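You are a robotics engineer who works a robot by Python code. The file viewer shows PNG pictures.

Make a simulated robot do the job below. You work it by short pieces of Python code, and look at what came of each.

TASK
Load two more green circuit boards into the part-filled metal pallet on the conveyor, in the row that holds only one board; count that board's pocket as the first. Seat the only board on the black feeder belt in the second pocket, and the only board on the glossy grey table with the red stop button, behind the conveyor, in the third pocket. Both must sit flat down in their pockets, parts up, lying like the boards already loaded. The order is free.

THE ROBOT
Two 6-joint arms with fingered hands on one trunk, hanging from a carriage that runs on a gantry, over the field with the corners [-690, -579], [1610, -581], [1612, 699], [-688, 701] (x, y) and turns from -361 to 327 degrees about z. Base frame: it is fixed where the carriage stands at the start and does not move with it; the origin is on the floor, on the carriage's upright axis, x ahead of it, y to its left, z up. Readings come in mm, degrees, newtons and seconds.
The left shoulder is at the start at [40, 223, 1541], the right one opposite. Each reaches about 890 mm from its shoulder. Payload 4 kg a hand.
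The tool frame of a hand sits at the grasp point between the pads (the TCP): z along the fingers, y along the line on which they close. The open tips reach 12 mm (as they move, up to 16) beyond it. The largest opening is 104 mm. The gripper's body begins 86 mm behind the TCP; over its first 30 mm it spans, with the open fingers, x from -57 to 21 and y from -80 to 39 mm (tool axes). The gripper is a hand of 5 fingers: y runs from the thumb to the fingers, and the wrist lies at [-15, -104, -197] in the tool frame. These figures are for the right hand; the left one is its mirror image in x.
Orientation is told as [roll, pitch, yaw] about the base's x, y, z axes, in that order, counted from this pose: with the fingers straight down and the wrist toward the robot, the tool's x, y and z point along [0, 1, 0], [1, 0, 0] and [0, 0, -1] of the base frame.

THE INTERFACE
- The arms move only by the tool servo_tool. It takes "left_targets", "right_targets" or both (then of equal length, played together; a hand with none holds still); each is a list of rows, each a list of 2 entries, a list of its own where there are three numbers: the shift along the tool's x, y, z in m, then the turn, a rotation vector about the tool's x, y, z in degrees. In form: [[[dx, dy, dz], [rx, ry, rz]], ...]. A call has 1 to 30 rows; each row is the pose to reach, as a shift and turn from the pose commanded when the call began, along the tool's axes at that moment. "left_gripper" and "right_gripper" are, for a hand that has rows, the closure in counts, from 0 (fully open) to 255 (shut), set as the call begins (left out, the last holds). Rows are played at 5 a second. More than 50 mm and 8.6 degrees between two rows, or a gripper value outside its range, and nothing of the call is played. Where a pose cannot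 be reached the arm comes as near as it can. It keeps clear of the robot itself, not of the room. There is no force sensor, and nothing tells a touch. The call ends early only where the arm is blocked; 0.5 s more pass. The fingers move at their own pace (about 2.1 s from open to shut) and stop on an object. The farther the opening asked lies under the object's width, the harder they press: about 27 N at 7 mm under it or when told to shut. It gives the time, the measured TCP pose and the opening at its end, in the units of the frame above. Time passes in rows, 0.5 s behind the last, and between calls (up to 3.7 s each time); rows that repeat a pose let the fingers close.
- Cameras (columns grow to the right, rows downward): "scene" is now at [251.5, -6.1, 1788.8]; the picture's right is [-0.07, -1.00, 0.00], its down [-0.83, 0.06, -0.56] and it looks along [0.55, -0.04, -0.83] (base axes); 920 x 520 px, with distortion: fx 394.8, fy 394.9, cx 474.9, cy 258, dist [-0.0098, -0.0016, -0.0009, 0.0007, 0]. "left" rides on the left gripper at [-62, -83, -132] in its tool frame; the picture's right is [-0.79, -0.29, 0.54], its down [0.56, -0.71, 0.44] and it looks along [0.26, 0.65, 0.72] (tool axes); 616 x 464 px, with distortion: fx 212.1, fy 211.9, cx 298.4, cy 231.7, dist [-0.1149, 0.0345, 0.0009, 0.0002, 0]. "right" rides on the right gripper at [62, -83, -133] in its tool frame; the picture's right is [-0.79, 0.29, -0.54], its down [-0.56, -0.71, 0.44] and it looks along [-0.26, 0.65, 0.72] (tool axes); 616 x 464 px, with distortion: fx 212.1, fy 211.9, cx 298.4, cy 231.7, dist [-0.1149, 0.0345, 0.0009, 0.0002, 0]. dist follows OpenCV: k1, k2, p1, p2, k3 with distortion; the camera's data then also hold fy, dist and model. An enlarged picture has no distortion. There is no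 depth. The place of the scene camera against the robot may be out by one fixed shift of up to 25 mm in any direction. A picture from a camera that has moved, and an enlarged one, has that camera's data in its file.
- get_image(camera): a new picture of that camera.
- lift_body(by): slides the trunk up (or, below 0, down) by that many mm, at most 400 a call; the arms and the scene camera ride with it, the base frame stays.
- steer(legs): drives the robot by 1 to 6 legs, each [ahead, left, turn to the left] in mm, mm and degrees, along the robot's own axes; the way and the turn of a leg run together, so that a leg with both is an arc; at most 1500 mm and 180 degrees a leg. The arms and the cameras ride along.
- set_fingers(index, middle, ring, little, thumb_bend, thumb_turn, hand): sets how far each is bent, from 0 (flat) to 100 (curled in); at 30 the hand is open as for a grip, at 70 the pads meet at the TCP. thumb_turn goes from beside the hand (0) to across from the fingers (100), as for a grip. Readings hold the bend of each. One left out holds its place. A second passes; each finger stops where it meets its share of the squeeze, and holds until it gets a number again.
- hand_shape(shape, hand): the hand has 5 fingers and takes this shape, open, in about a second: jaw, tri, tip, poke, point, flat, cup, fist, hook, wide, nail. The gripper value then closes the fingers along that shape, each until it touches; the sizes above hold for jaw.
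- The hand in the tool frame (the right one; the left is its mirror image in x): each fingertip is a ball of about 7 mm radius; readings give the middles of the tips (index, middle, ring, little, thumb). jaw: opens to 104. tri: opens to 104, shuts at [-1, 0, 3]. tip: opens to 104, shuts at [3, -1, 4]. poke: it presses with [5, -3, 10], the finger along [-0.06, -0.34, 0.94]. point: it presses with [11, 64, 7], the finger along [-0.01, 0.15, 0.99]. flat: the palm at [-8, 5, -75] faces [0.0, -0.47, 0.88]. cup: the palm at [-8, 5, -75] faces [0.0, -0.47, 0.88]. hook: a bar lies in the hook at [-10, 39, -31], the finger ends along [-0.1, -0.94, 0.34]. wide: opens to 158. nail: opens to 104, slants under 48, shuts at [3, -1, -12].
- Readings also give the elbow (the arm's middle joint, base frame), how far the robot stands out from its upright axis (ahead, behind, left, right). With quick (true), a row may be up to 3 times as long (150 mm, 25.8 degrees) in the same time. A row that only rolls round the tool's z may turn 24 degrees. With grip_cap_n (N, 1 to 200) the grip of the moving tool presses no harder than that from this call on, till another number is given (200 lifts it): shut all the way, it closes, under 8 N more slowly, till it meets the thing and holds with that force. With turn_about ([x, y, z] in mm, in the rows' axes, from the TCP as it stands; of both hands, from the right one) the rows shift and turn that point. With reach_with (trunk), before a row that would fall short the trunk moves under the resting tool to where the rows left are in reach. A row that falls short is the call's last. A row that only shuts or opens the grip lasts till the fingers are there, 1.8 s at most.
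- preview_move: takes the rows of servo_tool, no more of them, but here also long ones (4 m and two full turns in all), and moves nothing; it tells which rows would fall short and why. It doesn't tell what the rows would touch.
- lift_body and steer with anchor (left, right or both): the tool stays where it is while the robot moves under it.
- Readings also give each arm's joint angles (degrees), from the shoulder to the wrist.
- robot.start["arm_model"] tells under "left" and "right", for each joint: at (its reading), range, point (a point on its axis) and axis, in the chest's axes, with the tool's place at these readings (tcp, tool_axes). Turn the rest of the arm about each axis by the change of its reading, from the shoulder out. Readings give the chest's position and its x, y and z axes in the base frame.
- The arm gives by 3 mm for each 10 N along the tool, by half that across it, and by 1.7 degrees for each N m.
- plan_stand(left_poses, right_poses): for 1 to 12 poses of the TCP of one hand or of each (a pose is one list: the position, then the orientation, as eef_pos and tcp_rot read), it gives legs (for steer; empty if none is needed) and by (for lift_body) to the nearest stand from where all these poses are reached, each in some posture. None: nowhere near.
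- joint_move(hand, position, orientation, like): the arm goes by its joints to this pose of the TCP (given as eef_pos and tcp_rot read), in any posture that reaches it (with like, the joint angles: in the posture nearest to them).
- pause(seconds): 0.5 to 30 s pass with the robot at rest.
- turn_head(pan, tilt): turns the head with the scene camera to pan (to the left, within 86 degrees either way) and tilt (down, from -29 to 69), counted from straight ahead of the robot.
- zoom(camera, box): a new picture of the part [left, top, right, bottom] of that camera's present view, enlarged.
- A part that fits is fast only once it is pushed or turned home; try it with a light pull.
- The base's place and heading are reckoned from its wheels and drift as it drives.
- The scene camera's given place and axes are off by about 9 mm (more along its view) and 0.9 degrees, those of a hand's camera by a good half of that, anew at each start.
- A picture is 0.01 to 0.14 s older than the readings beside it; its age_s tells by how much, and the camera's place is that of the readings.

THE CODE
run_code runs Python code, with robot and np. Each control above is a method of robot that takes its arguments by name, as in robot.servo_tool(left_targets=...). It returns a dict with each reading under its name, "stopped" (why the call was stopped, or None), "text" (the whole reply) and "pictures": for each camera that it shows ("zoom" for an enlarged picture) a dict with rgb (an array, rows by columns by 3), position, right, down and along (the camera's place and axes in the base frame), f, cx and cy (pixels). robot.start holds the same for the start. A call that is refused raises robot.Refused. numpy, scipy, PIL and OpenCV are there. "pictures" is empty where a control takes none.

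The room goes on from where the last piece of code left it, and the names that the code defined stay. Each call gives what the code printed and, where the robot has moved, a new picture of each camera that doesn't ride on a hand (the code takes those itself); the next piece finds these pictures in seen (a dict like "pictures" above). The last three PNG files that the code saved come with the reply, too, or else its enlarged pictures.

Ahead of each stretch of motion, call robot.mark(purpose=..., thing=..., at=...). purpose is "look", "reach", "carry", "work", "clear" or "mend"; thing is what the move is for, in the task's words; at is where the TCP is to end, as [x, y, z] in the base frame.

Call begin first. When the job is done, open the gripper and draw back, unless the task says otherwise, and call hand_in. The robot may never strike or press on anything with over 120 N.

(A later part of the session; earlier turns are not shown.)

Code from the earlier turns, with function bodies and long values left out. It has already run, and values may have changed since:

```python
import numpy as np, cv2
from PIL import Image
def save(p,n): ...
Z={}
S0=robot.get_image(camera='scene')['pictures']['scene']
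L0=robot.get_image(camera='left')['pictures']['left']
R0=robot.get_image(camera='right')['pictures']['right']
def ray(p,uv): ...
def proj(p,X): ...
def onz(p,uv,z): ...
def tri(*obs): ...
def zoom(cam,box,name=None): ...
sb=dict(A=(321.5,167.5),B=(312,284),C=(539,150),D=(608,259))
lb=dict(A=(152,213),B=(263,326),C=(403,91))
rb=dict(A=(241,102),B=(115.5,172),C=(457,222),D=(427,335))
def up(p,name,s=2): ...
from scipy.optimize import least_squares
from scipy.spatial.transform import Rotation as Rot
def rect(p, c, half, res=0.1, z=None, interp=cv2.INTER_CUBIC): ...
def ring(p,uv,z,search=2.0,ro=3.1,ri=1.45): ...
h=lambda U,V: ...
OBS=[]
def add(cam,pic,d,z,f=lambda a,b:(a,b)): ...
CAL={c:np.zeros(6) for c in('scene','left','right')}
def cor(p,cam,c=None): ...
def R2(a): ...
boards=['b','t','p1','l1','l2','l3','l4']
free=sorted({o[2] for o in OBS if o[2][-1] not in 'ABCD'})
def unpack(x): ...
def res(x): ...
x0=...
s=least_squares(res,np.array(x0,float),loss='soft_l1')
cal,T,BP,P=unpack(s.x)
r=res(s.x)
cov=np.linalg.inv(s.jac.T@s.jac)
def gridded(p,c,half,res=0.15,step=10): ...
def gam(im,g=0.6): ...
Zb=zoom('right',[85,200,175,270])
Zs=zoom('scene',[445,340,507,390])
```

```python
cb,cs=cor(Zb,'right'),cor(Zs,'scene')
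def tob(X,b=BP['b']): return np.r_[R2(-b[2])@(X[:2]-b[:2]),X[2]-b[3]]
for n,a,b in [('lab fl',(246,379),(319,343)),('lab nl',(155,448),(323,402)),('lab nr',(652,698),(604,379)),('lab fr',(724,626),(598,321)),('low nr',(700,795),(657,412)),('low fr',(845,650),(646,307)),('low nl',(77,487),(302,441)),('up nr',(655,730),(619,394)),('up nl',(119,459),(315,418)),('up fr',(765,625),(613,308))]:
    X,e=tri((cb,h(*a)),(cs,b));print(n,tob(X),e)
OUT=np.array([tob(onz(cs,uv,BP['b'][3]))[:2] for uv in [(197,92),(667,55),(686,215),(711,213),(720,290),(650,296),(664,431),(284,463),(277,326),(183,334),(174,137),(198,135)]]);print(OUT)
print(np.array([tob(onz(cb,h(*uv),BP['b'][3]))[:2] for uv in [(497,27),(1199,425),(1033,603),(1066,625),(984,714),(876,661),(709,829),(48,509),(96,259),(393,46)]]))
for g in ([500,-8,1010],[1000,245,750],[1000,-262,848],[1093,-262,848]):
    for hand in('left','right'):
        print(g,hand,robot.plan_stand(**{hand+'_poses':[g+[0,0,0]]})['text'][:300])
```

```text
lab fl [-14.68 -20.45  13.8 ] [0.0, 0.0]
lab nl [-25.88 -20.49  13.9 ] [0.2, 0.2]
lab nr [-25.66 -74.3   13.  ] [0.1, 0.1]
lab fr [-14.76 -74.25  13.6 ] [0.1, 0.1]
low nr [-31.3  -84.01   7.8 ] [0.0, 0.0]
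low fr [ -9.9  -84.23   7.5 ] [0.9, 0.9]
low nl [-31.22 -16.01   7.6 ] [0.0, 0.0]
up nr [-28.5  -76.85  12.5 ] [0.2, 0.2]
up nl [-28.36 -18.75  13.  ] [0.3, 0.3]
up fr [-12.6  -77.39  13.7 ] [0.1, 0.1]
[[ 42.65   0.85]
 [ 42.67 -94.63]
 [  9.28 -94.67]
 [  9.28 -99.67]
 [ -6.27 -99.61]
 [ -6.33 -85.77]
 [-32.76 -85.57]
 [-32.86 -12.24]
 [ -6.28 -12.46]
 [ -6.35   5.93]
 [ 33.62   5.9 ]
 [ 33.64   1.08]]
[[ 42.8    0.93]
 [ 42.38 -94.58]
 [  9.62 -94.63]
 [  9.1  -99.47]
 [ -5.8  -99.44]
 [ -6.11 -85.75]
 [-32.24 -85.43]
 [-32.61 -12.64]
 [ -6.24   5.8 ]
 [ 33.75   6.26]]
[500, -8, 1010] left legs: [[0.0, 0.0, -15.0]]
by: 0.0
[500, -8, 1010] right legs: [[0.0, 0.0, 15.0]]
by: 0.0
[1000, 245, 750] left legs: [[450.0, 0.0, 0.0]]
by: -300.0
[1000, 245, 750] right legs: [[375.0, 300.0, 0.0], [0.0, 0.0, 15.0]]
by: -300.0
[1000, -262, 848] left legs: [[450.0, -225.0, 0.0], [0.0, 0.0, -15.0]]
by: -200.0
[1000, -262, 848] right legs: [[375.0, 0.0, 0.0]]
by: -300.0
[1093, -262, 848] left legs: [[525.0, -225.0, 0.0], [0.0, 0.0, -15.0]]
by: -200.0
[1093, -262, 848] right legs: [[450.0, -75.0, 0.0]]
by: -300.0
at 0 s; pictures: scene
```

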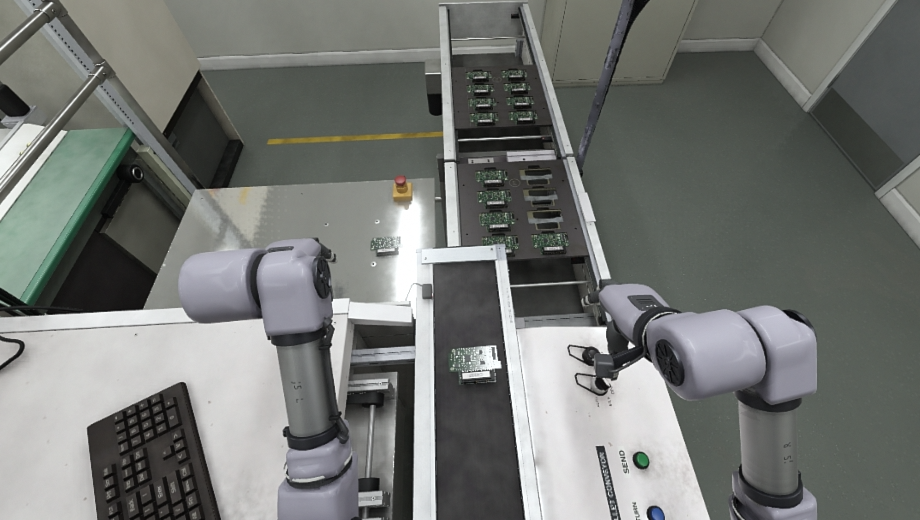

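```python
AM=robot.start['arm_model']
R_0=np.array([[0,1,0],[1,0,0],[0,0,-1.]]).T
def rpyR(r): return Rot.from_euler('xyz',r,degrees=True).as_matrix()@R_0
def Rrpy(R): return Rot.from_matrix(R@R_0.T).as_euler('xyz',degrees=True)
def fk(hand,q):
    m=AM[hand];R=np.eye(3);t=np.zeros(3);pts=[]
    for i in range(7):
        a=np.array(m['axis'][i]);p=np.array(m['point'][i]);pts.append(R@p+t)
        if np.linalg.norm(a)<.5: continue
        Ri=Rot.from_rotvec(a/np.linalg.norm(a)*np.radians(q[i]-m['at'][i])).as_matrix()
        t=t+R@(p-Ri@p);R=R@Ri
    return R@np.array(m['tcp'])+t,R@np.array(m['tool_axes']).T,np.array(pts)
IDX=[0,1,3,4,5,6]
def ik(hand,pos,R,q0,chest=(0,0,1541),hd=0):
    Rz=Rot.from_euler('z',hd,degrees=True).as_matrix()
    pl=Rz.T@(np.array(pos)-chest);Rl=Rz.T@R
    rg=np.array(AM[hand]['range'])[IDX]
    def f(x):
        q=np.zeros(7);q[IDX]=x;p,Rr,_=fk(hand,q)
        return np.r_[p-pl,200*Rot.from_matrix(Rr@Rl.T).as_rotvec()]
    s=least_squares(f,np.clip(np.array(q0,float)[IDX],rg[:,0]+.01,rg[:,1]-.01),bounds=(rg[:,0],rg[:,1]))
    q=np.zeros(7);q[IDX]=s.x;pts=fk(hand,q)[2]@Rz.T+chest
    return q,np.linalg.norm(s.fun),pts
qL=AM['left']['at'];qR=AM['right']['at']
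def show(hand,pos,chest,q0,rpy=(0,0,0),hd=0):
    q,e,pts=ik(hand,pos,rpyR(rpy),q0,chest,hd);print(hand,pos,chest,hd,'q',q.round(0),'err %.1f'%e,'elbow',pts[3].round(0));return q
for ch in[(0,0,1541),(0,100,1541),(0,200,1541),(50,200,1541)]:
    show('right',[494,-18,1010],ch,qR); show('right',[494,-18,1010],ch,[20,0,0,90,0,-60,0])
for ch in[(0,0,1541),(0,-100,1541),(0,-200,1541)]:
    show('left',[494,-18,1010],ch,qL)
for ch in[(450,0,1441),(500,0,1441),(550,0,1441),(500,0,1391),(550,0,1391)]:
    show('left',[995,235,748],ch,qL)
    show('right',[992,-272,846],ch,qR)
    show('left',[1085,-272,846],(ch[0]+50,-400,ch[2]),qL)
# furniture heights
cS,cL,cR=cor(S0,'scene'),cor(L0,'left'),cor(R0,'right')
print('green btn',tri((cS,(641,460)),(cR,h(469,880))))
print('panel corner',tri((cS,(517,328)),(cR,h(422,478))))
print('white table corner',tri((cS,(349,299)),(cL,h(677,540))))
print('estop',tri((cS,(401,180)),(cL,h(632,335)),(cR,h(446,210))))
print('pole',tri((cS,(581,160)),(cR,h(690,360))))
```

```text
right [494, -18, 1010] (0, 0, 1541) 0 q [   4.   -4.    0.   87. -164.   58. -172.] err 94.4 elbow [  96. -200. 1201.]
right [494, -18, 1010] (0, 0, 1541) 0 q [  8. -23.   0.  81. -10. -56.  -3.] err 64.6 elbow [ 113.  -89. 1231.]
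right [494, -18, 1010] (0, 100, 1541) 0 q [   1.    6.    0.   94. -164.   59. -172.] err 60.1 elbow [  79. -156. 1199.]
right [494, -18, 1010] (0, 100, 1541) 0 q [  2. -23.   0.  90. -22. -55.  -0.] err 4.1 elbow [  82.   11. 1226.]
right [494, -18, 1010] (0, 200, 1541) 0 q [   0.   15.    0.   95. -164.   58. -172.] err 28.3 elbow [  72. -113. 1209.]
right [494, -18, 1010] (0, 200, 1541) 0 q [  2.  -9.   0.  95.  -8. -60.  -1.] err 0.0 elbow [  80.   29. 1202.]
right [494, -18, 1010] (50, 200, 1541) 0 q [  -7.   17.    0.  103. -164.   58. -172.] err 18.9 elbow [  78. -123. 1210.]
right [494, -18, 1010] (50, 200, 1541) 0 q [ -6. -10.   0. 104.  -8. -60.  -3.] err 0.0 elbow [  82.   37. 1201.]
left [494, -18, 1010] (0, 0, 1541) 0 q [ 10. -23.   0.  77.  -5. -55.  -4.] err 85.0 elbow [ 127.   89. 1235.]
left [494, -18, 1010] (0, -100, 1541) 0 q [  4. -23.   0.  87. -18. -55.  -1.] err 26.6 elbow [  92.  -11. 1227.]
left [494, -18, 1010] (0, -200, 1541) 0 q [  2. -14.   0.  94. -14. -58.  -1.] err 0.0 elbow [  80.  -63. 1209.]
left [995, 235, 748] (450, 0, 1441) 0 q [ 21.  -3.   0.  37.  -9. -21.   7.] err 0.0 elbow [ 639.  203. 1130.]
right [992, -272, 846] (450, 0, 1441) 0 q [   8.   16.    0.   74. -164.   44. -172.] err 43.5 elbow [ 565. -318. 1117.]
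left [1085, -272, 846] (500, -400, 1441) 0 q [ 20. -15.   0.  55. -23. -39.  13.] err 0.0 elbow [ 681. -266. 1139.]
left [995, 235, 748] (500, 0, 1441) 0 q [  9.  -4.   0.  54.  -7. -27.   5.] err 0.0 elbow [ 624.  201. 1107.]
right [992, -272, 846] (500, 0, 1441) 0 q [  -0.   18.    0.   83. -164.   46. -172.] err 32.4 elbow [ 570. -328. 1113.]
left [1085, -272, 846] (550, -400, 1441) 0 q [ 10. -17.   0.  69. -23. -43.   9.] err 0.0 elbow [ 677. -278. 1122.]
left [995, 235, 748] (550, 0, 1441) 0 q [ -0.  -4.   0.  66.  -7. -29.   3.] err 0.0 elbow [ 619.  198. 1098.]
right [992, -272, 846] (550, 0, 1441) 0 q [  -8.   20.    0.   91. -164.   46. -172.] err 21.7 elbow [ 577. -338. 1116.]
left [1085, -272, 846] (600, -400, 1441) 0 q [  1. -19.   0.  79. -23. -44.   5.] err 0.0 elbow [ 677. -290. 1117.]
left [995, 235, 748] (500, 0, 1391) 0 q [  5.  -4.   0.  71.  -6. -38.   2.] err 0.0 elbow [ 598.  197. 1051.]
right [992, -272, 846] (500, 0, 1391) 0 q [  -0.   20.    0.   92. -164.   54. -172.] err 21.5 elbow [ 569. -339. 1067.]
left [1085, -272, 846] (550, -400, 1391) 0 q [  9. -19.   0.  80. -22. -52.   4.] err 0.0 elbow [ 670. -291. 1075.]
left [995, 235, 748] (550, 0, 1391) 0 q [ -4.  -5.   0.  80.  -6. -39.   1.] err 0.0 elbow [ 597.  194. 1047.]
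right [992, -272, 846] (550, 0, 1391) 0 q [  -8.   22.    0.  100. -163.   54. -172.] err 10.5 elbow [ 577. -352. 1071.]
left [1085, -272, 846] (600, -400, 1391) 0 q [  0. -22.   0.  89. -22. -53.   0.] err 0.0 elbow [ 672. -307. 1073.]
green btn (array([ 329.8, -326.2,  931.8]), [0.4, 0.4])
panel corner (array([ 613.7, -117.5,  946.9]), [1.9, 1.9])
white table corner (array([ 653.6,  237.2, 1061.6]), [0.1, 0.1])
estop (array([1233. ,  189.2,  818.6]), [1.9, 0.4, 2.3])
pole (array([1175.4, -398. ,  927.2]), [3.8, 3.8])
at 0 s; pictures: none, as the robot has not moved
```

```python
za=zoom('scene',[320,275,440,345],'a')
zb=zoom('left',[310,210,450,315],'b')
zc=zoom('right',[0,30,180,165],'c')
```

```text
at 0 s; pictures: a.png, b.png, c.png
```

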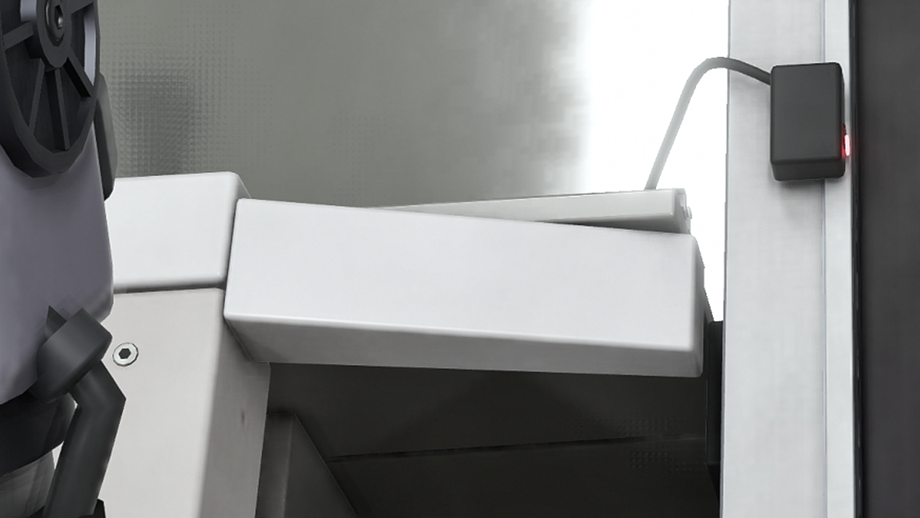

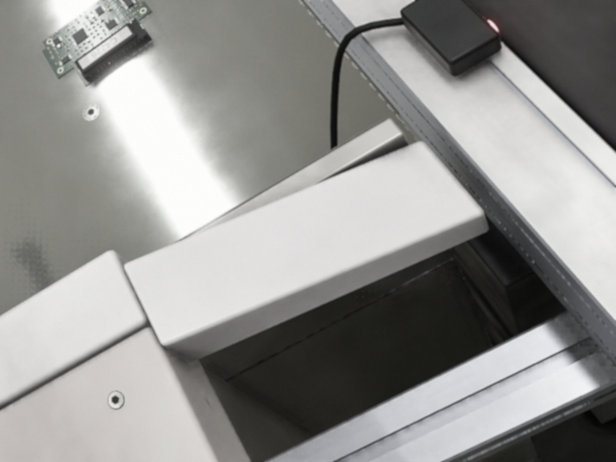

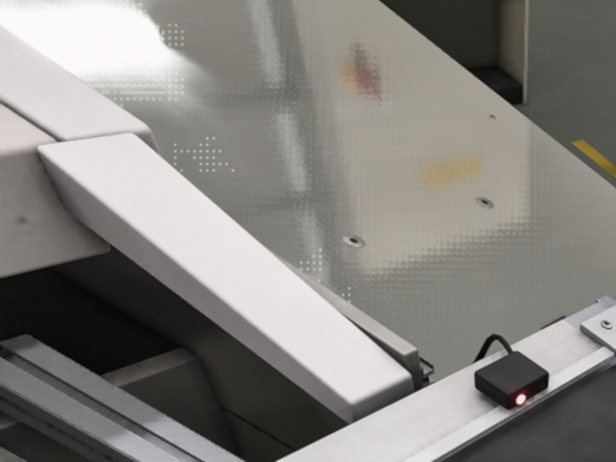

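```python
a,b,c=cor(za,'scene'),cor(zb,'left'),cor(zc,'right')
print(tri((a,(238,199)),(b,(125,266)),(c,(135,136))),tri((a,(224,314)),(b,(162,344)),(c,(39,146))),tri((a,(695,237)),(b,(422,143)),(c,(411,378))))
print('belt frame far corners',tri((cS,(417,250)),(cR,h(364,232)),(cL,h(738,375))),tri((cS,(505,245)),(cR,h(513,336)),(cL,h(922,252))))
# pole: intersect planes
def plane(p,u1,u2):
    o,d1=ray(p,u1);_,d2=ray(p,u2);n=np.cross(d1,d2);n/=np.linalg.norm(n);return o,n
o,n=plane(cS,(581,160),(628,0))
for uv in [(690,360),(860,220),(950,140),(1000,105),(1100,10)]:
    oo,d=ray(cR,h(*uv));print('pole',oo+d*((o-oo)@n)/(d@n))
o,n=plane(cL,h(878,120),h(880,0))
for uv in [(690,360),(860,220),(950,140),(1000,105),(1100,10)]:
    oo,d=ray(cR,h(*uv));print('poleL',oo+d*((o-oo)@n)/(d@n))
print('table corners',[onz(cS,uv,735).round(0) for uv in[(195,190),(434,178),(145,307),(436,245)]])
print('conv rail',tri((cS,(445,162)),(cL,h(680,268)),(cR,h(523,238))),tri((cS,(574,156)),(cL,h(868,123)),(cR,h(680,358))))
print('keyboard',onz(cS,(184,382),1075),onz(cS,(88,427),1075))
```

```text
(array([ 659.4,  242.3, 1037.4]), [0.3, 0.4, 0.2]) (array([ 622.5,  242. , 1039. ]), [0.1, 0.3, 0.4]) (array([659.2, 116.5, 996.4]), [0.3, 0.1, 0.2])
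belt frame far corners (array([816.7, 108.2, 995.6]), [1.9, 0.8, 2.3]) (array([ 807.7, -106.3, 1005.6]), [1.9, 1.3, 1.3])
pole [1252.21 -427.26  885.17]
pole [1406.49 -494.24 1291.49]
pole [1373.34 -480.03 1456.56]
pole [1514.42 -541.07 1538.44]
pole [1394.51 -489.29 1609.31]
poleL [1308.61 -445.91  853.89]
poleL [1299.1  -457.05 1298.82]
poleL [1279.04 -447.63 1447.29]
poleL [1296.94 -463.91 1503.87]
poleL [1270.46 -446.43 1578.42]
table corners [array([1321.,  954.,  735.]), array([1322.,   82.,  735.]), array([846., 950., 735.]), array([1016.,   79.,  735.])]
conv rail (array([1280.3,   32.8,  847.3]), [3.1, 2.1, 1.0]) (array([1291. , -415.2,  845. ]), [4.8, 3.4, 6.7])
keyboard [ 495.16  513.25 1075.  ] [ 426.4   653.58 1075.  ]
at 0 s; pictures: none, as the robot has not moved
```

```python
def tips(r,hand='left'):
    return np.array(r[hand+'_eef_pos'])+np.array(r[hand+'_fingertips'])@rpyR(r[hand+'_tcp_rot']).T
def drawballs(p,im,cs,s=1,rad=7,col=(255,0,0)):
    for c in cs:
        d=c-p['position'];d/=np.linalg.norm(d);e1=np.cross(d,[0,0,1]);e1/=np.linalg.norm(e1);e2=np.cross(d,e1)
        a=np.linspace(0,2*np.pi,60)[:,None];uv=(proj(p,c+rad*(np.cos(a)*e1+np.sin(a)*e2))+.5)*s-.5
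        cv2.polylines(im,[np.round(uv*16).astype(np.int32)],True,col,1,cv2.LINE_AA,4)
    return im
def big(p,s=2,g=1): return cv2.resize(gam(p['rgb'],g),None,fx=s,fy=s,interpolation=cv2.INTER_CUBIC)
T0=tips(robot.start)
F1=zoom('left',[225,185,325,260]);F2=zoom('left',[270,305,370,380])
Image.fromarray(drawballs(cor(F1,'left'),big(F1),T0[:4],2)).save('a.png')
Image.fromarray(drawballs(cor(F2,'left'),big(F2),T0[4:],2)).save('b.png')
for z in(1481,1461,1441):
  for x,y,hd in[(450,-80,0),(500,-80,0),(550,-80,0),(600,-80,0),(550,-150,0),(550,-150,10),(600,-200,20)]:
    show('left',[995,235,745],(x,y,z),qL,hd=hd)
```

```text
left [995, 235, 745] (450, -80, 1481) 0 q [ 33.   5.   0.  13.  32.  -9. -31.] err 17.4 elbow [ 702.  170. 1210.]
left [995, 235, 745] (500, -80, 1481) 0 q [ 19.   4.   0.  33.  16. -15. -14.] err 0.0 elbow [ 680.  169. 1166.]
left [995, 235, 745] (550, -80, 1481) 0 q [  6.   5.   0.  50.  12. -20.  -9.] err 0.0 elbow [ 658.  170. 1143.]
left [995, 235, 745] (600, -80, 1481) 0 q [ -3.   5.   0.  61.  11. -21.  -7.] err 0.0 elbow [ 652.  173. 1137.]
left [995, 235, 745] (550, -150, 1481) 0 q [ 10.  12.   0.  46.  32. -20. -24.] err 0.0 elbow [ 676.  144. 1154.]
left [995, 235, 745] (550, -150, 1481) 10 q [ 23.   5.   0.  29.  37. -19. -42.] err 0.0 elbow [ 707.  138. 1179.]
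left [995, 235, 745] (600, -200, 1481) 20 q [ 32.   5.   0.  17.  53. -21. -67.] err 5.1 elbow [ 743.  123. 1205.]
left [995, 235, 745] (450, -80, 1461) 0 q [ 34.   4.   0.  13.  25. -10. -25.] err 2.4 elbow [ 706.  169. 1193.]
left [995, 235, 745] (500, -80, 1461) 0 q [ 14.   4.   0.  45.  11. -22.  -9.] err 0.0 elbow [ 651.  169. 1135.]
left [995, 235, 745] (550, -80, 1461) 0 q [  3.   5.   0.  58.  10. -25.  -6.] err 0.0 elbow [ 640.  172. 1120.]
left [995, 235, 745] (600, -80, 1461) 0 q [ -6.   5.   0.  67.   9. -25.  -5.] err 0.0 elbow [ 637.  174. 1117.]
left [995, 235, 745] (550, -150, 1461) 0 q [  6.  12.   0.  54.  26. -25. -17.] err 0.0 elbow [ 654.  146. 1130.]
left [995, 235, 745] (550, -150, 1461) 10 q [ 17.   5.   0.  43.  27. -25. -31.] err 0.0 elbow [ 673.  130. 1142.]
left [995, 235, 745] (600, -200, 1461) 20 q [ 23.   5.   0.  36.  37. -28. -49.] err 0.0 elbow [ 703.  104. 1156.]
left [995, 235, 745] (450, -80, 1441) 0 q [ 23.   4.   0.  34.  11. -21. -10.] err 0.0 elbow [ 654.  168. 1138.]
left [995, 235, 745] (500, -80, 1441) 0 q [ 11.   5.   0.  53.   9. -27.  -6.] err 0.0 elbow [ 632.  171. 1109.]
left [995, 235, 745] (550, -80, 1441) 0 q [  1.   5.   0.  65.   9. -29.  -4.] err 0.0 elbow [ 625.  174. 1099.]
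left [995, 235, 745] (600, -80, 1441) 0 q [ -8.   6.   0.  74.   8. -29.  -3.] err 0.0 elbow [ 624.  176. 1098.]
left [995, 235, 745] (550, -150, 1441) 0 q [  3.  13.   0.  61.  23. -29. -13.] err 0.0 elbow [ 637.  150. 1108.]
left [995, 235, 745] (550, -150, 1441) 10 q [ 13.   5.   0.  52.  22. -30. -25.] err 0.0 elbow [ 652.  127. 1115.]
left [995, 235, 745] (600, -200, 1441) 20 q [ 18.   4.   0.  47.  31. -33. -41.] err 0.0 elbow [ 679.   94. 1124.]
at 0 s; pictures: a.png, b.png
```

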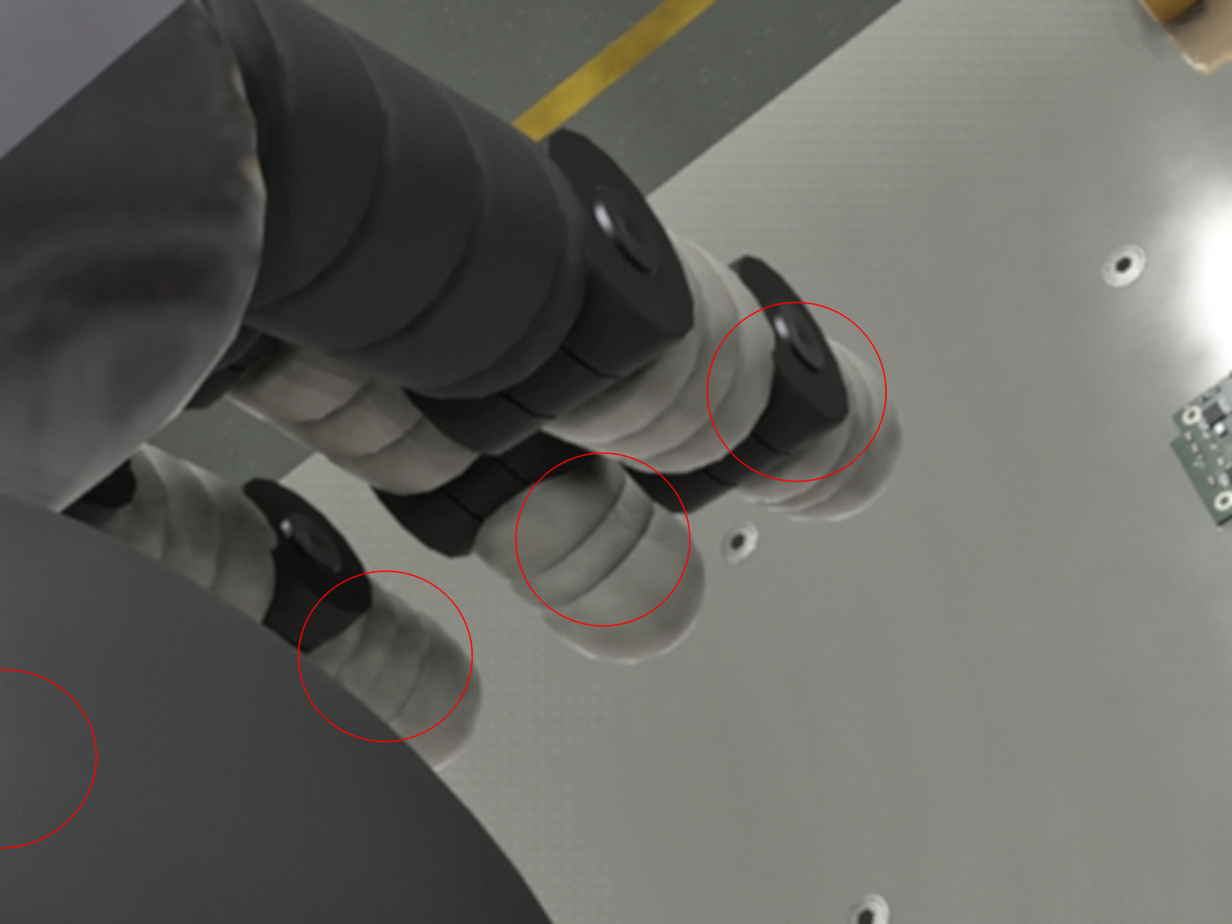

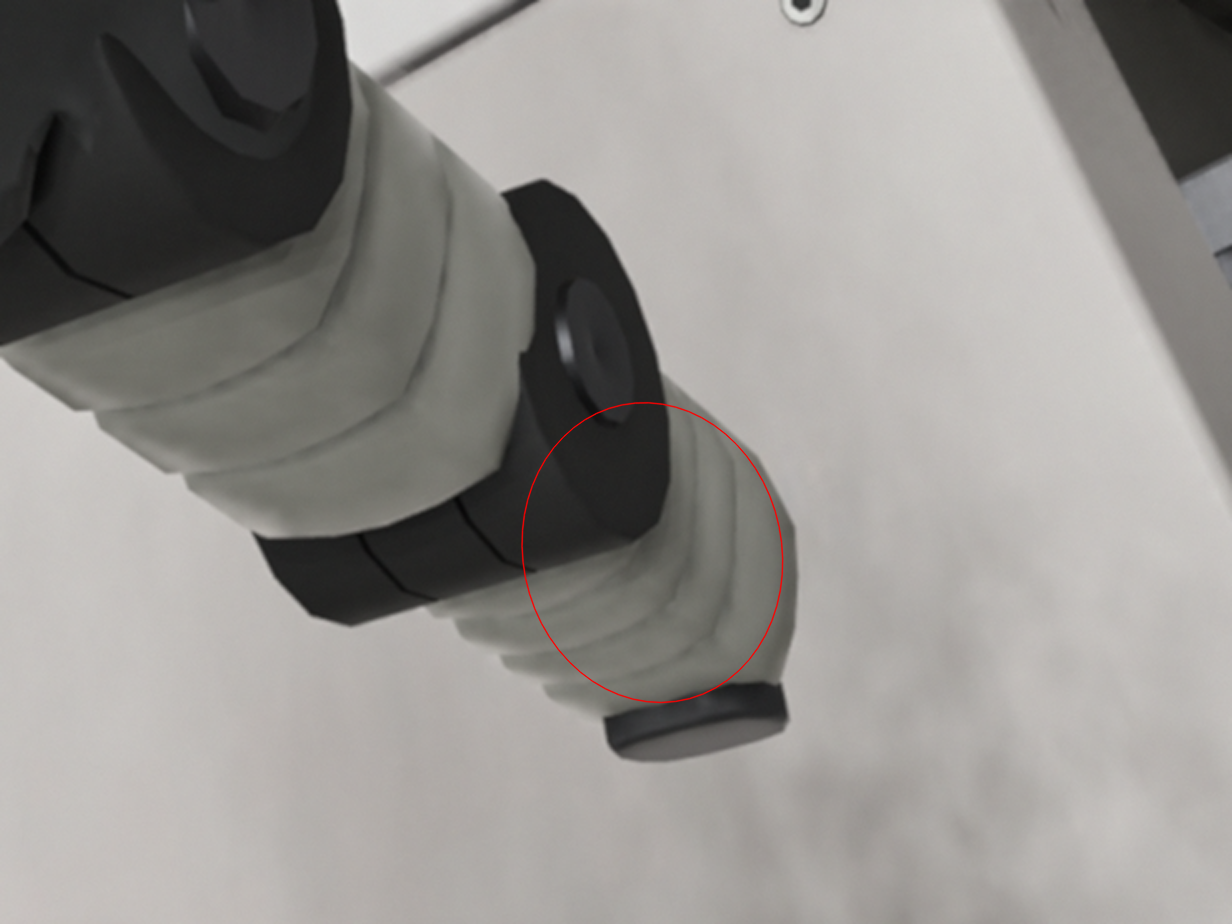

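```python
ST={'r':robot.start}
def upd(r,show=True):
    ST['r']=r
    if show: print('stop',r['stopped'],'t',r['clock'],'tcp',r['left_eef_pos'],r['left_tcp_rot'],'w',r['left_width'],'base',r['robot x, y, heading'],'chest',r['chest position'],'\n q',r['left_joint angles'],'elbow',r['left_elbow'],'\n tips',r['left_fingertips'])
    return r
def rows_to(way,rpy=None,step=35,n=None,ease=True,rad=0):
    r=ST['r'];p0=np.array(r['left_eef_pos']);R0=rpyR(r['left_tcp_rot'])
    pts=[p0]+[np.array(w,float) for w in way]
    # round the corners
    P=[pts[0]]
    for i in range(1,len(pts)-1):
        a,b,c=pts[i-1:i+2];k=min(rad,np.linalg.norm(a-b)*.5,np.linalg.norm(c-b)*.5)
        u=b+(a-b)/np.linalg.norm(a-b)*k;v=b+(c-b)/np.linalg.norm(c-b)*k
        P+=[(1-t)**2*u+2*t*(1-t)*b+t*t*v for t in np.linspace(0,1,12)]
    P=np.array(P+[pts[-1]]);s=np.r_[0,np.cumsum(np.linalg.norm(np.diff(P,axis=0),axis=1)+1e-9)]
    rv=np.zeros(3) if rpy is None else Rot.from_matrix(R0.T@rpyR(rpy)).as_rotvec(degrees=True)
    if n is None: n=max(2,int(np.ceil(s[-1]/step*(1.3 if ease else 1))))
    t=np.arange(1,n+1)/n
    if ease: t=.45*t+.55*(3*t*t-2*t**3)
    return [[list(R0.T@(np.array([np.interp(k*s[-1],s,P[:,j]) for j in range(3)])-p0)/1000),list(rv*k)] for k in t]
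def move(way,rpy=None,grip=None,cap=None,**k):
    kw=dict(left_targets=rows_to(way,rpy,**k))
    if grip is not None: kw['left_gripper']=int(grip)
    if cap is not None: kw['grip_cap_n']=cap
    return upd(robot.servo_tool(**kw))
G=np.array([-20.6,-49.0]) # grasp point in the board's frame
gb=BP['b'][:2]+R2(BP['b'][2])@G;print(gb)
robot.mark(purpose='reach',thing='green circuit board on the black feeder belt',at=[float(gb[0]),float(gb[1]),1013.])
upd(robot.steer(legs=[[30,-210,0]]))
upd(robot.hand_shape(shape='tri',hand='left'))
L1=robot.get_image(camera='left')['pictures']['left'];up(L1,'a')
```

```text
[493.69 -17.33]
stop None t 1.9 tcp [609.2, 18.4, 1235.1] [0.0, 0.0, -0.1] w 103.9 base [30.0, -210.0, 0.1] chest [29.0, -208.5, 1541.7] 
 q [27.6, -8.2, 0.0, 103.7, -8.1, -94.2, -1.9] elbow [253.4, -34.3, 1251.1] 
 tips [[-10.5, 57.7, 2.6], [10.2, 58.3, 3.7], [30.7, 58.6, 0.2], [55.0, 55.1, -18.2], [-0.4, -59.8, 2.0]]
stop None t 2.8 tcp [609.2, 18.2, 1235.1] [0.0, 0.0, -0.1] w 103.8 base [26.3, -208.9, 0.4] chest [29.1, -208.9, 1541.7] 
 q [27.6, -8.2, 0.0, 103.7, -8.1, -94.2, -1.9] elbow [252.7, -33.9, 1252.1] 
 tips [[-10.5, 57.7, 2.6], [10.2, 58.3, 3.7], [26.1, -6.3, -51.9], [41.9, -10.3, -56.1], [-0.4, -59.8, 2.0]]
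at 3 s; pictures: scene, a.png
```

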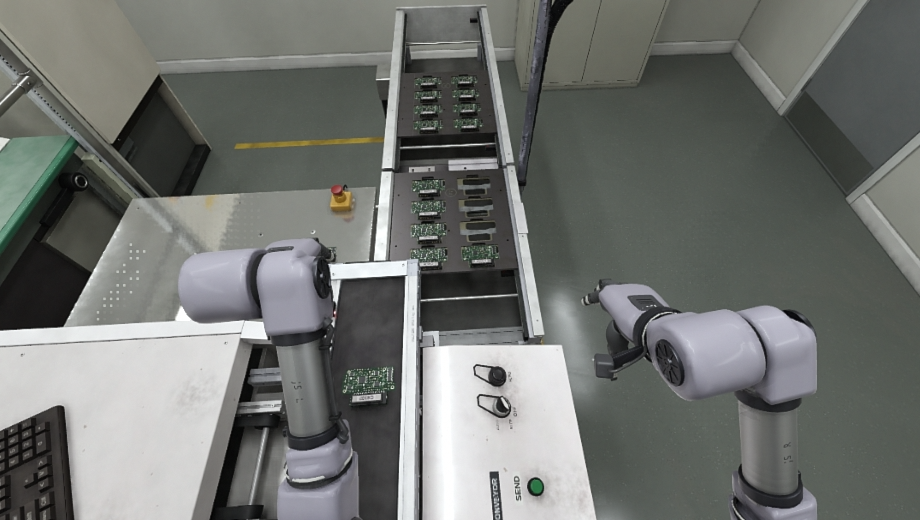

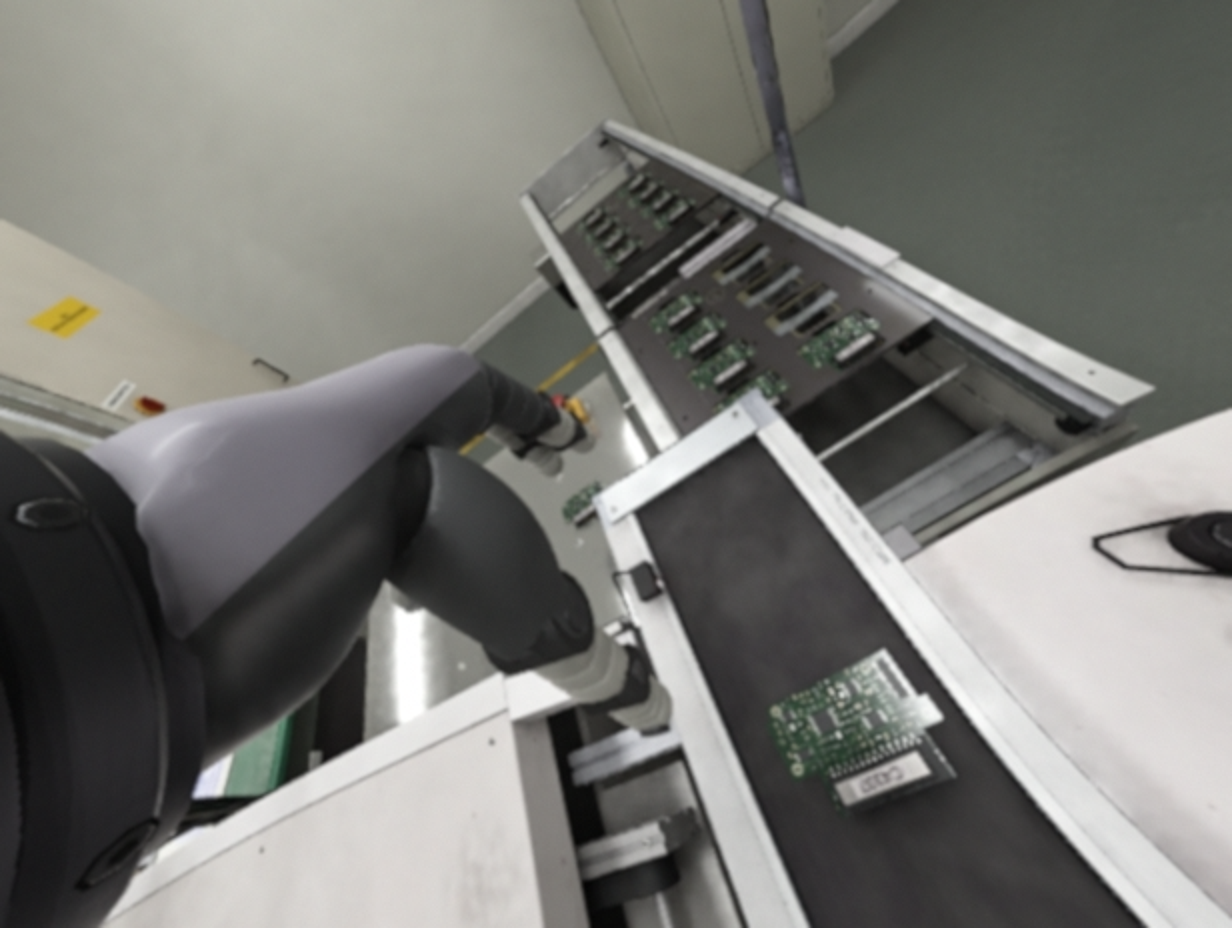

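```python
SIZE=dict(scene=(920,520),left=(616,464),right=(616,464))
OB=[dict(cam=o[0],p=o[1],k=o[2],uv=o[3],stop=0) for o in OBS]
def zoom_on(cam,full,pts,margin=8):
    uv=proj(cor(full,cam),pts);W,H=SIZE[cam]
    lo=uv.min(0)-margin;hi=uv.max(0)+margin
    c=(lo+hi)/2;sz=np.maximum(hi-lo,[W/6.5,H/6.5]);lo=np.maximum(c-sz/2,0);hi=np.minimum(c+sz/2,[W,H])
    if (hi-lo).min()<20: return None
    return zoom(cam,[lo[0],lo[1],hi[0],hi[1]])
def sight(cam,stop,bs,search=5,thr=.62,keep=True):
    full=robot.get_image(camera=cam)['pictures'][cam];out={}
    for b in bs:
        X=np.array([P[b+k] for k in 'ABCD'])
        z=zoom_on(cam,full,X,10)
        if z is None: continue
        cz=cor(z,cam);H,W=z['rgb'].shape[:2];msg=[]
        for k in 'ABCD':
            u=proj(cz,P[b+k])[0]
            if not(8<u[0]<W-8 and 8<u[1]<H-8): continue
            uv,sc=ring(cz,u,P[b+k][2],search)
            d=onz(cz,uv,P[b+k][2])-P[b+k]
            msg.append('%s %.2f (%.1f %.1f)'%(k,sc,d[0],d[1]))
            if sc>thr and keep: OB.append(dict(cam=cam,p=z,k=b+k,uv=uv,stop=stop))
        print(cam,b,' | '.join(msg));out[b]=z
    return out
o1=sight('left',1,['b','p1','l2','l3','l4','t'],7)
o2=sight('scene',1,['b','p1','l1','l2','l3','l4'],7)
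o3=sight('right',1,['p1','l1','l2','l3','l4'],7)
save(o1['b'],'a.png');save(o2['b'],'b.png');save(o3['l2'],'c.png')
```

```text
left b A 0.87 (-0.9 4.0) | B 0.89 (-0.8 4.1) | C 0.82 (-0.9 3.9) | D 0.72 (-0.9 3.9)
left p1 A 0.88 (-1.3 3.1) | B 0.90 (-1.2 3.1) | C 0.85 (-1.4 3.1) | D 0.92 (-1.3 3.2)
left l2 A 0.87 (-1.5 3.1) | B 0.90 (-1.4 3.2) | C 0.85 (-1.5 3.1) | D 0.90 (-1.4 3.2)
left l3 A 0.85 (-1.4 2.8) | B 0.89 (-1.4 2.7) | C 0.84 (-1.6 2.7) | D 0.90 (-1.5 2.8)
left l4 A 0.83 (-1.7 2.8) | B 0.87 (-1.6 2.8) | C 0.82 (-1.9 2.8) | D 0.90 (-1.7 2.8)
left t A 0.85 (-1.0 2.7) | B 0.89 (-0.9 2.7) | C 0.87 (-1.1 2.7) | D 0.38 (-1.9 3.9)
scene b A 0.83 (-0.7 3.4) | B 0.88 (-0.7 3.4) | C 0.78 (-0.7 3.3) | D 0.86 (-0.7 3.3)
scene p1 A 0.87 (-0.7 3.2) | B 0.90 (-0.7 3.2) | C 0.84 (-0.7 3.1) | D 0.89 (-0.7 3.2)
scene l1 A 0.85 (-0.8 3.4) | B 0.44 (0.2 -7.0) | C 0.81 (-0.7 3.3) | D 0.88 (-0.8 3.3)
scene l2 A 0.86 (-0.9 3.3) | B 0.90 (-0.9 3.3) | C 0.83 (-0.8 3.2) | D 0.88 (-0.9 3.2)
scene l3 A 0.85 (-0.9 3.4) | B 0.91 (-1.0 3.3) | C 0.86 (-0.9 3.2) | D 0.89 (-0.9 3.2)
scene l4 A 0.88 (-0.9 3.4) | B 0.91 (-1.0 3.3) | C 0.85 (-0.9 3.2) | D 0.89 (-1.0 3.2)
right p1 A 0.84 (3.0 3.7) | B 0.91 (2.9 3.9) | C 0.86 (2.7 3.3) | D 0.90 (2.5 3.4)
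right l1 A 0.84 (3.6 4.5) | B 0.91 (3.4 4.6) | C 0.75 (3.3 4.1) | D 0.89 (3.0 3.8)
right l2 A 0.82 (4.2 4.3) | B 0.89 (3.9 4.3) | C 0.84 (3.7 3.7) | D 0.90 (3.4 3.7)
right l3 A 0.82 (4.9 4.2) | B 0.88 (4.6 4.2) | C 0.83 (4.6 3.7) | D 0.89 (4.4 3.6)
right l4 A 0.79 (5.4 4.1) | B 0.86 (5.1 4.1) | C 0.82 (4.9 3.7) | D 0.87 (4.8 3.6)
at 3 s; pictures: a.png, b.png, c.png
```

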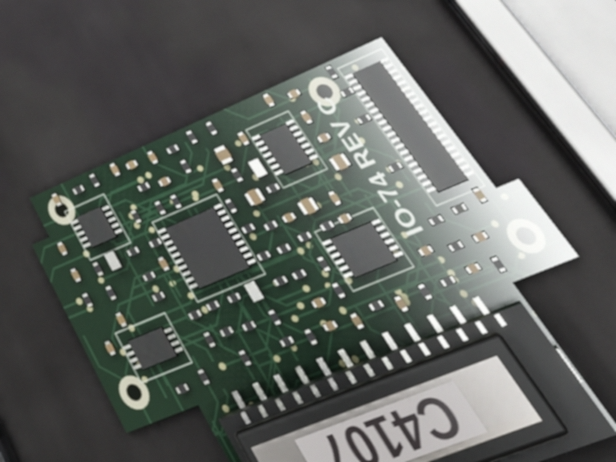

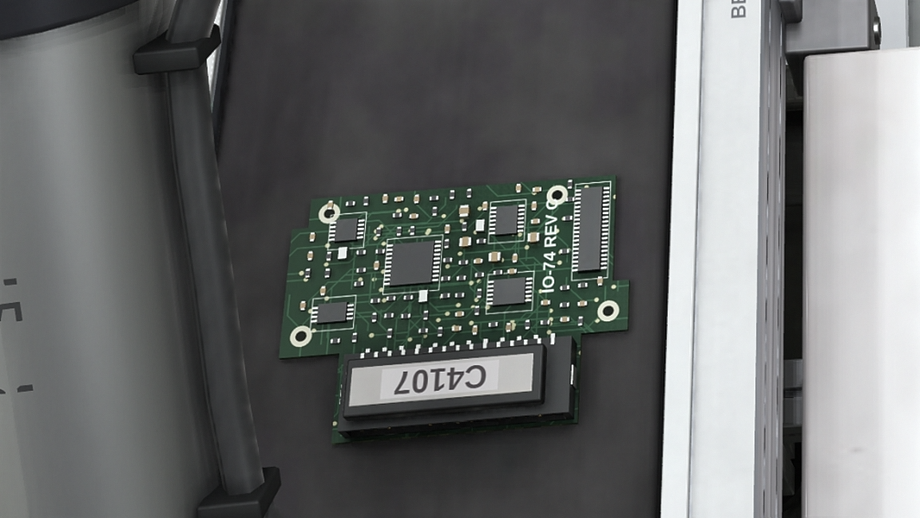

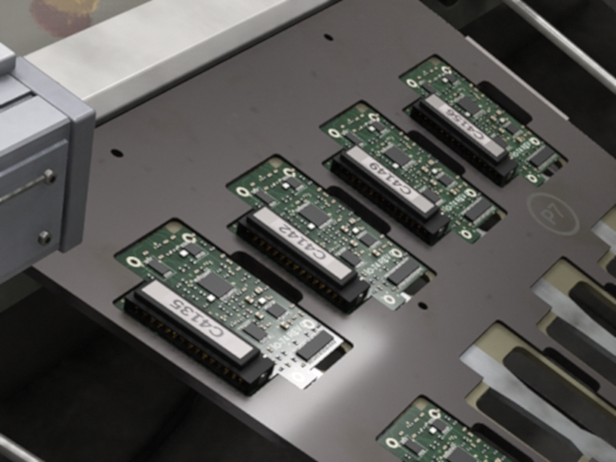

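```python
tgt=[gb[0]-.8,gb[1]+3.5,1058]
pv=robot.preview_move(left_targets=rows_to([tgt],[0,0,0.8]));print(pv['text'])
r=move([tgt],[0,0,0.8],grip=160)
L2=robot.get_image(camera='left')['pictures']['left'];up(L2,'a')
o1=sight('left',2,['b'],7)
save(o1['b'],'b.png')
```

```text
left hand would fall short: row 4, 5, 6, 7, 8 (row 4: the arm would meet the robot's body; short by 33.0 mm and 0.0 degrees; no clear posture reaches the last pose from here; it does with the tool turned by [-10.0, -11.0, 0.0] degrees about the base axes; with reach_with the robot looks for a place from which the rows are in reach)
left fingertips at the last pose, as now bent (base frame): [[551.0, -23.0, 1056.0], [552.0, -2.0, 1055.0], [486.0, 13.0, 1111.0], [482.0, 29.0, 1115.0], [434.0, -14.0, 1057.0]]
stop None t 4.0 tcp [570.2, 6.1, 1175.9] [0.0, 0.0, -0.1] w 45.7 base [26.3, -208.9, 0.4] chest [29.1, -208.9, 1541.7] 
 q [16.8, -11.1, 0.0, 107.7, -10.5, -87.2, -3.4] elbow [197.2, -50.4, 1227.0] 
 tips [[-8.1, 28.8, 4.2], [10.5, 29.7, 3.4], [25.8, -6.7, -56.0], [41.8, -9.1, -62.2], [0.5, -27.8, 3.4]]
left b A 0.85 (-0.1 4.4) | B 0.88 (-0.3 4.6) | C 0.80 (0.0 3.8) | D 0.77 (-0.3 3.7)
at 4 s; pictures: scene, a.png, b.png
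```

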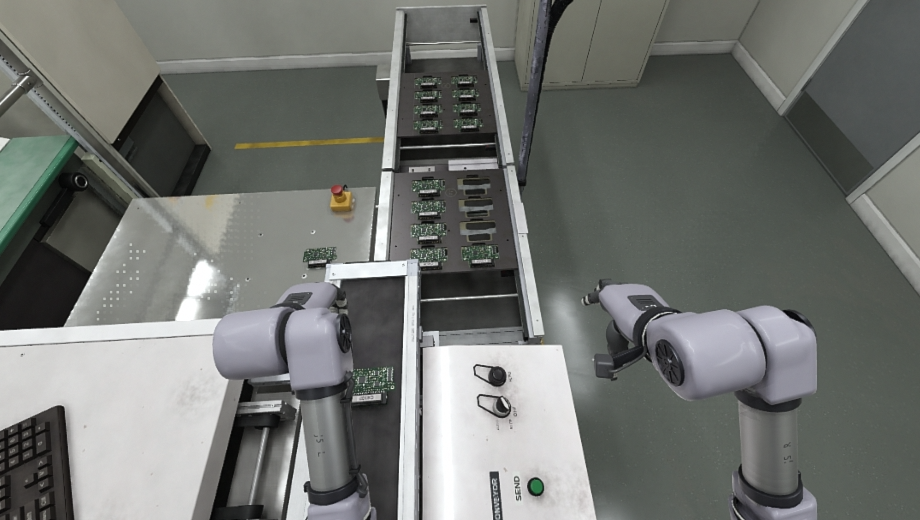

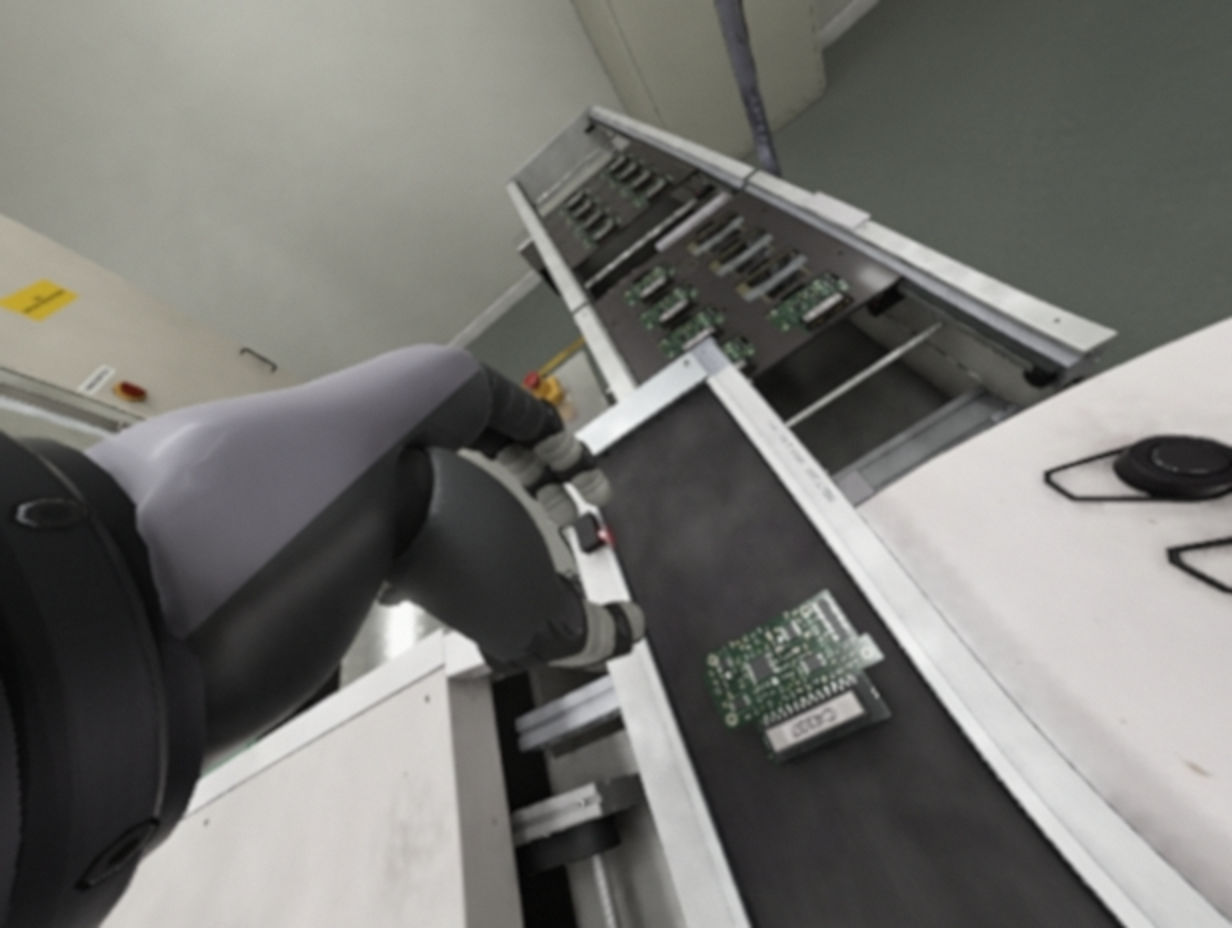

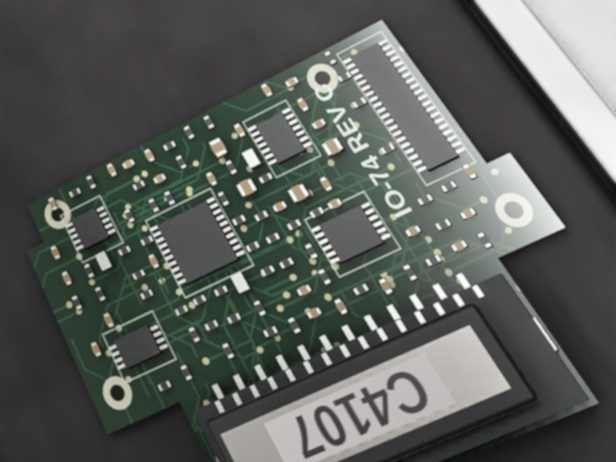

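```python
def pv_rel(rel,via=None,rpy=(0,0,0)):
    c=np.array(ST['r']['chest position'])
    way=[c+v for v in (via or [])]+[c+rel]
    t=robot.preview_move(left_targets=rows_to(way,list(rpy)))['text']
    return t.split('\n')[0][:200]
for x in(420,465,510):
  for y in(220,240,260,290):
    print(x,y,pv_rel(np.array([x,y,-535]),[np.array([540,y+10,-380])]))
for rel in([470,240,-640],[560,240,-640],[470,260,-640],[440,315,-735],[470,280,-600]):
    print(rel,pv_rel(np.array(rel),[np.array([540,rel[1]+10,-380])]))
```

```text
420 220 every row is in reach
420 240 every row is in reach
420 260 every row is in reach
420 290 every row is in reach
465 220 every row is in reach
465 240 every row is in reach
465 260 every row is in reach
465 290 every row is in reach
510 220 every row is in reach
510 240 every row is in reach
510 260 every row is in reach
510 290 every row is in reach
[470, 240, -640] every row is in reach
[560, 240, -640] every row is in reach
[470, 260, -640] every row is in reach
[440, 315, -735] every row is in reach
[470, 280, -600] every row is in reach
at 4 s; pictures: scene
```

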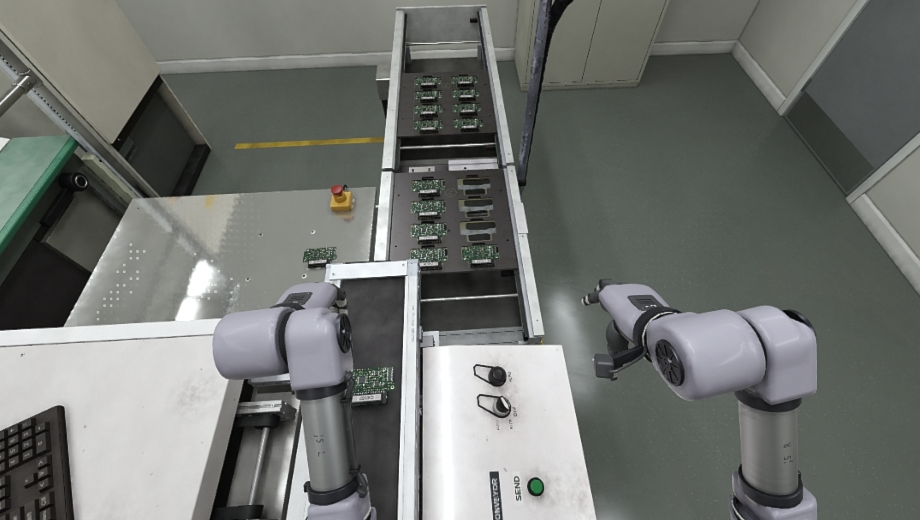

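```python
sight('scene',1,['t'],7); sight('left',2,['p1','l3','l4'],7)
upd(robot.steer(legs=[[0,-55,0]],anchor='left'))
def go(way,rpy=None,grip=None,cap=None,**k):
    t=robot.preview_move(left_targets=rows_to(way,rpy,**k))['text']
    if not t.startswith('every row'): print(t); raise RuntimeError('not in reach')
    return move(way,rpy,grip,cap,**k)
r=go([tgt],[0,0,0.8],grip=170)
L3=robot.get_image(camera='left')['pictures']['left'];up(L3,'a')
o1=sight('left',3,['b'],7)
o2=sight('scene',3,['b','t','p1','l1','l2','l3','l4'],7)
save(o1['b'],'b.png');save(o2['b'],'c.png')
```

```text
scene t A 0.88 (-0.7 3.4) | B 0.91 (-0.8 3.4) | C 0.85 (-0.7 3.3) | D 0.87 (-0.7 3.3)
left p1 A 0.86 (1.3 2.0) | B 0.90 (1.1 2.0) | C 0.84 (1.1 1.5) | D 0.91 (1.0 1.5)
left l3 A 0.83 (1.3 2.8) | B 0.88 (1.2 2.8) | C 0.83 (1.3 2.5) | D 0.90 (1.4 2.4)
left l4 A 0.81 (1.7 2.8) | B 0.86 (1.6 2.7) | C 0.80 (1.5 2.4) | D 0.88 (1.6 2.4)
stop None t 5.9 tcp [570.3, 8.6, 1174.3] [0.0, 0.0, 0.5] w 39.5 base [31.2, -264.0, -0.1] chest [29.6, -263.2, 1541.4] 
 q [16.3, 0.0, 0.0, 108.9, -0.3, -88.2, 0.4] elbow [194.1, -42.0, 1221.5] 
 tips [[-8.0, 25.9, 3.5], [9.6, 26.7, 4.1], [25.8, -6.7, -56.0], [41.8, -9.1, -62.2], [0.1, -27.6, 3.2]]
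stop None t 7.6 tcp [491.5, -14.4, 1058.5] [0.0, 0.0, 0.5] w 35.7 base [31.2, -263.8, -0.1] chest [29.7, -262.9, 1541.4] 
 q [-2.6, -4.9, 0.0, 109.4, -4.3, -69.7, -1.2] elbow [86.5, -70.9, 1196.0] 
 tips [[-8.5, 25.2, 4.6], [10.3, 24.8, 3.7], [25.8, -6.7, -56.0], [41.8, -9.1, -62.2], [0.3, -24.4, 3.6]]
left b A 0.49 (5.5 7.0) | B 0.49 (5.2 -2.1) | C 0.77 (5.6 5.4) | D 0.85 (4.7 5.1)
scene b A 0.23 (7.0 -4.5) | B 0.40 (-2.9 -2.5) | C 0.79 (-0.7 4.3) | D 0.86 (-0.8 4.3)
scene t A 0.88 (-0.6 4.6) | B 0.91 (-0.6 4.5) | C 0.84 (-0.6 4.4) | D 0.89 (-0.6 4.4)
scene p1 A 0.87 (-0.8 4.2) | B 0.90 (-0.8 4.2) | C 0.83 (-0.8 4.1) | D 0.88 (-0.9 4.1)
scene l1 A 0.84 (-0.8 4.3) | B 0.48 (-0.7 -6.4) | C 0.80 (-0.7 4.2) | D 0.88 (-0.8 4.2)
scene l2 A 0.85 (-0.8 4.4) | B 0.90 (-0.8 4.4) | C 0.81 (-0.7 4.2) | D 0.88 (-0.8 4.2)
scene l3 A 0.85 (-0.8 4.4) | B 0.90 (-0.9 4.4) | C 0.85 (-0.7 4.3) | D 0.88 (-0.8 4.2)
scene l4 A 0.87 (-0.8 4.4) | B 0.90 (-0.8 4.4) | C 0.84 (-0.7 4.3) | D 0.89 (-0.8 4.3)
at 8 s; pictures: scene, a.png, b.png, c.png
```

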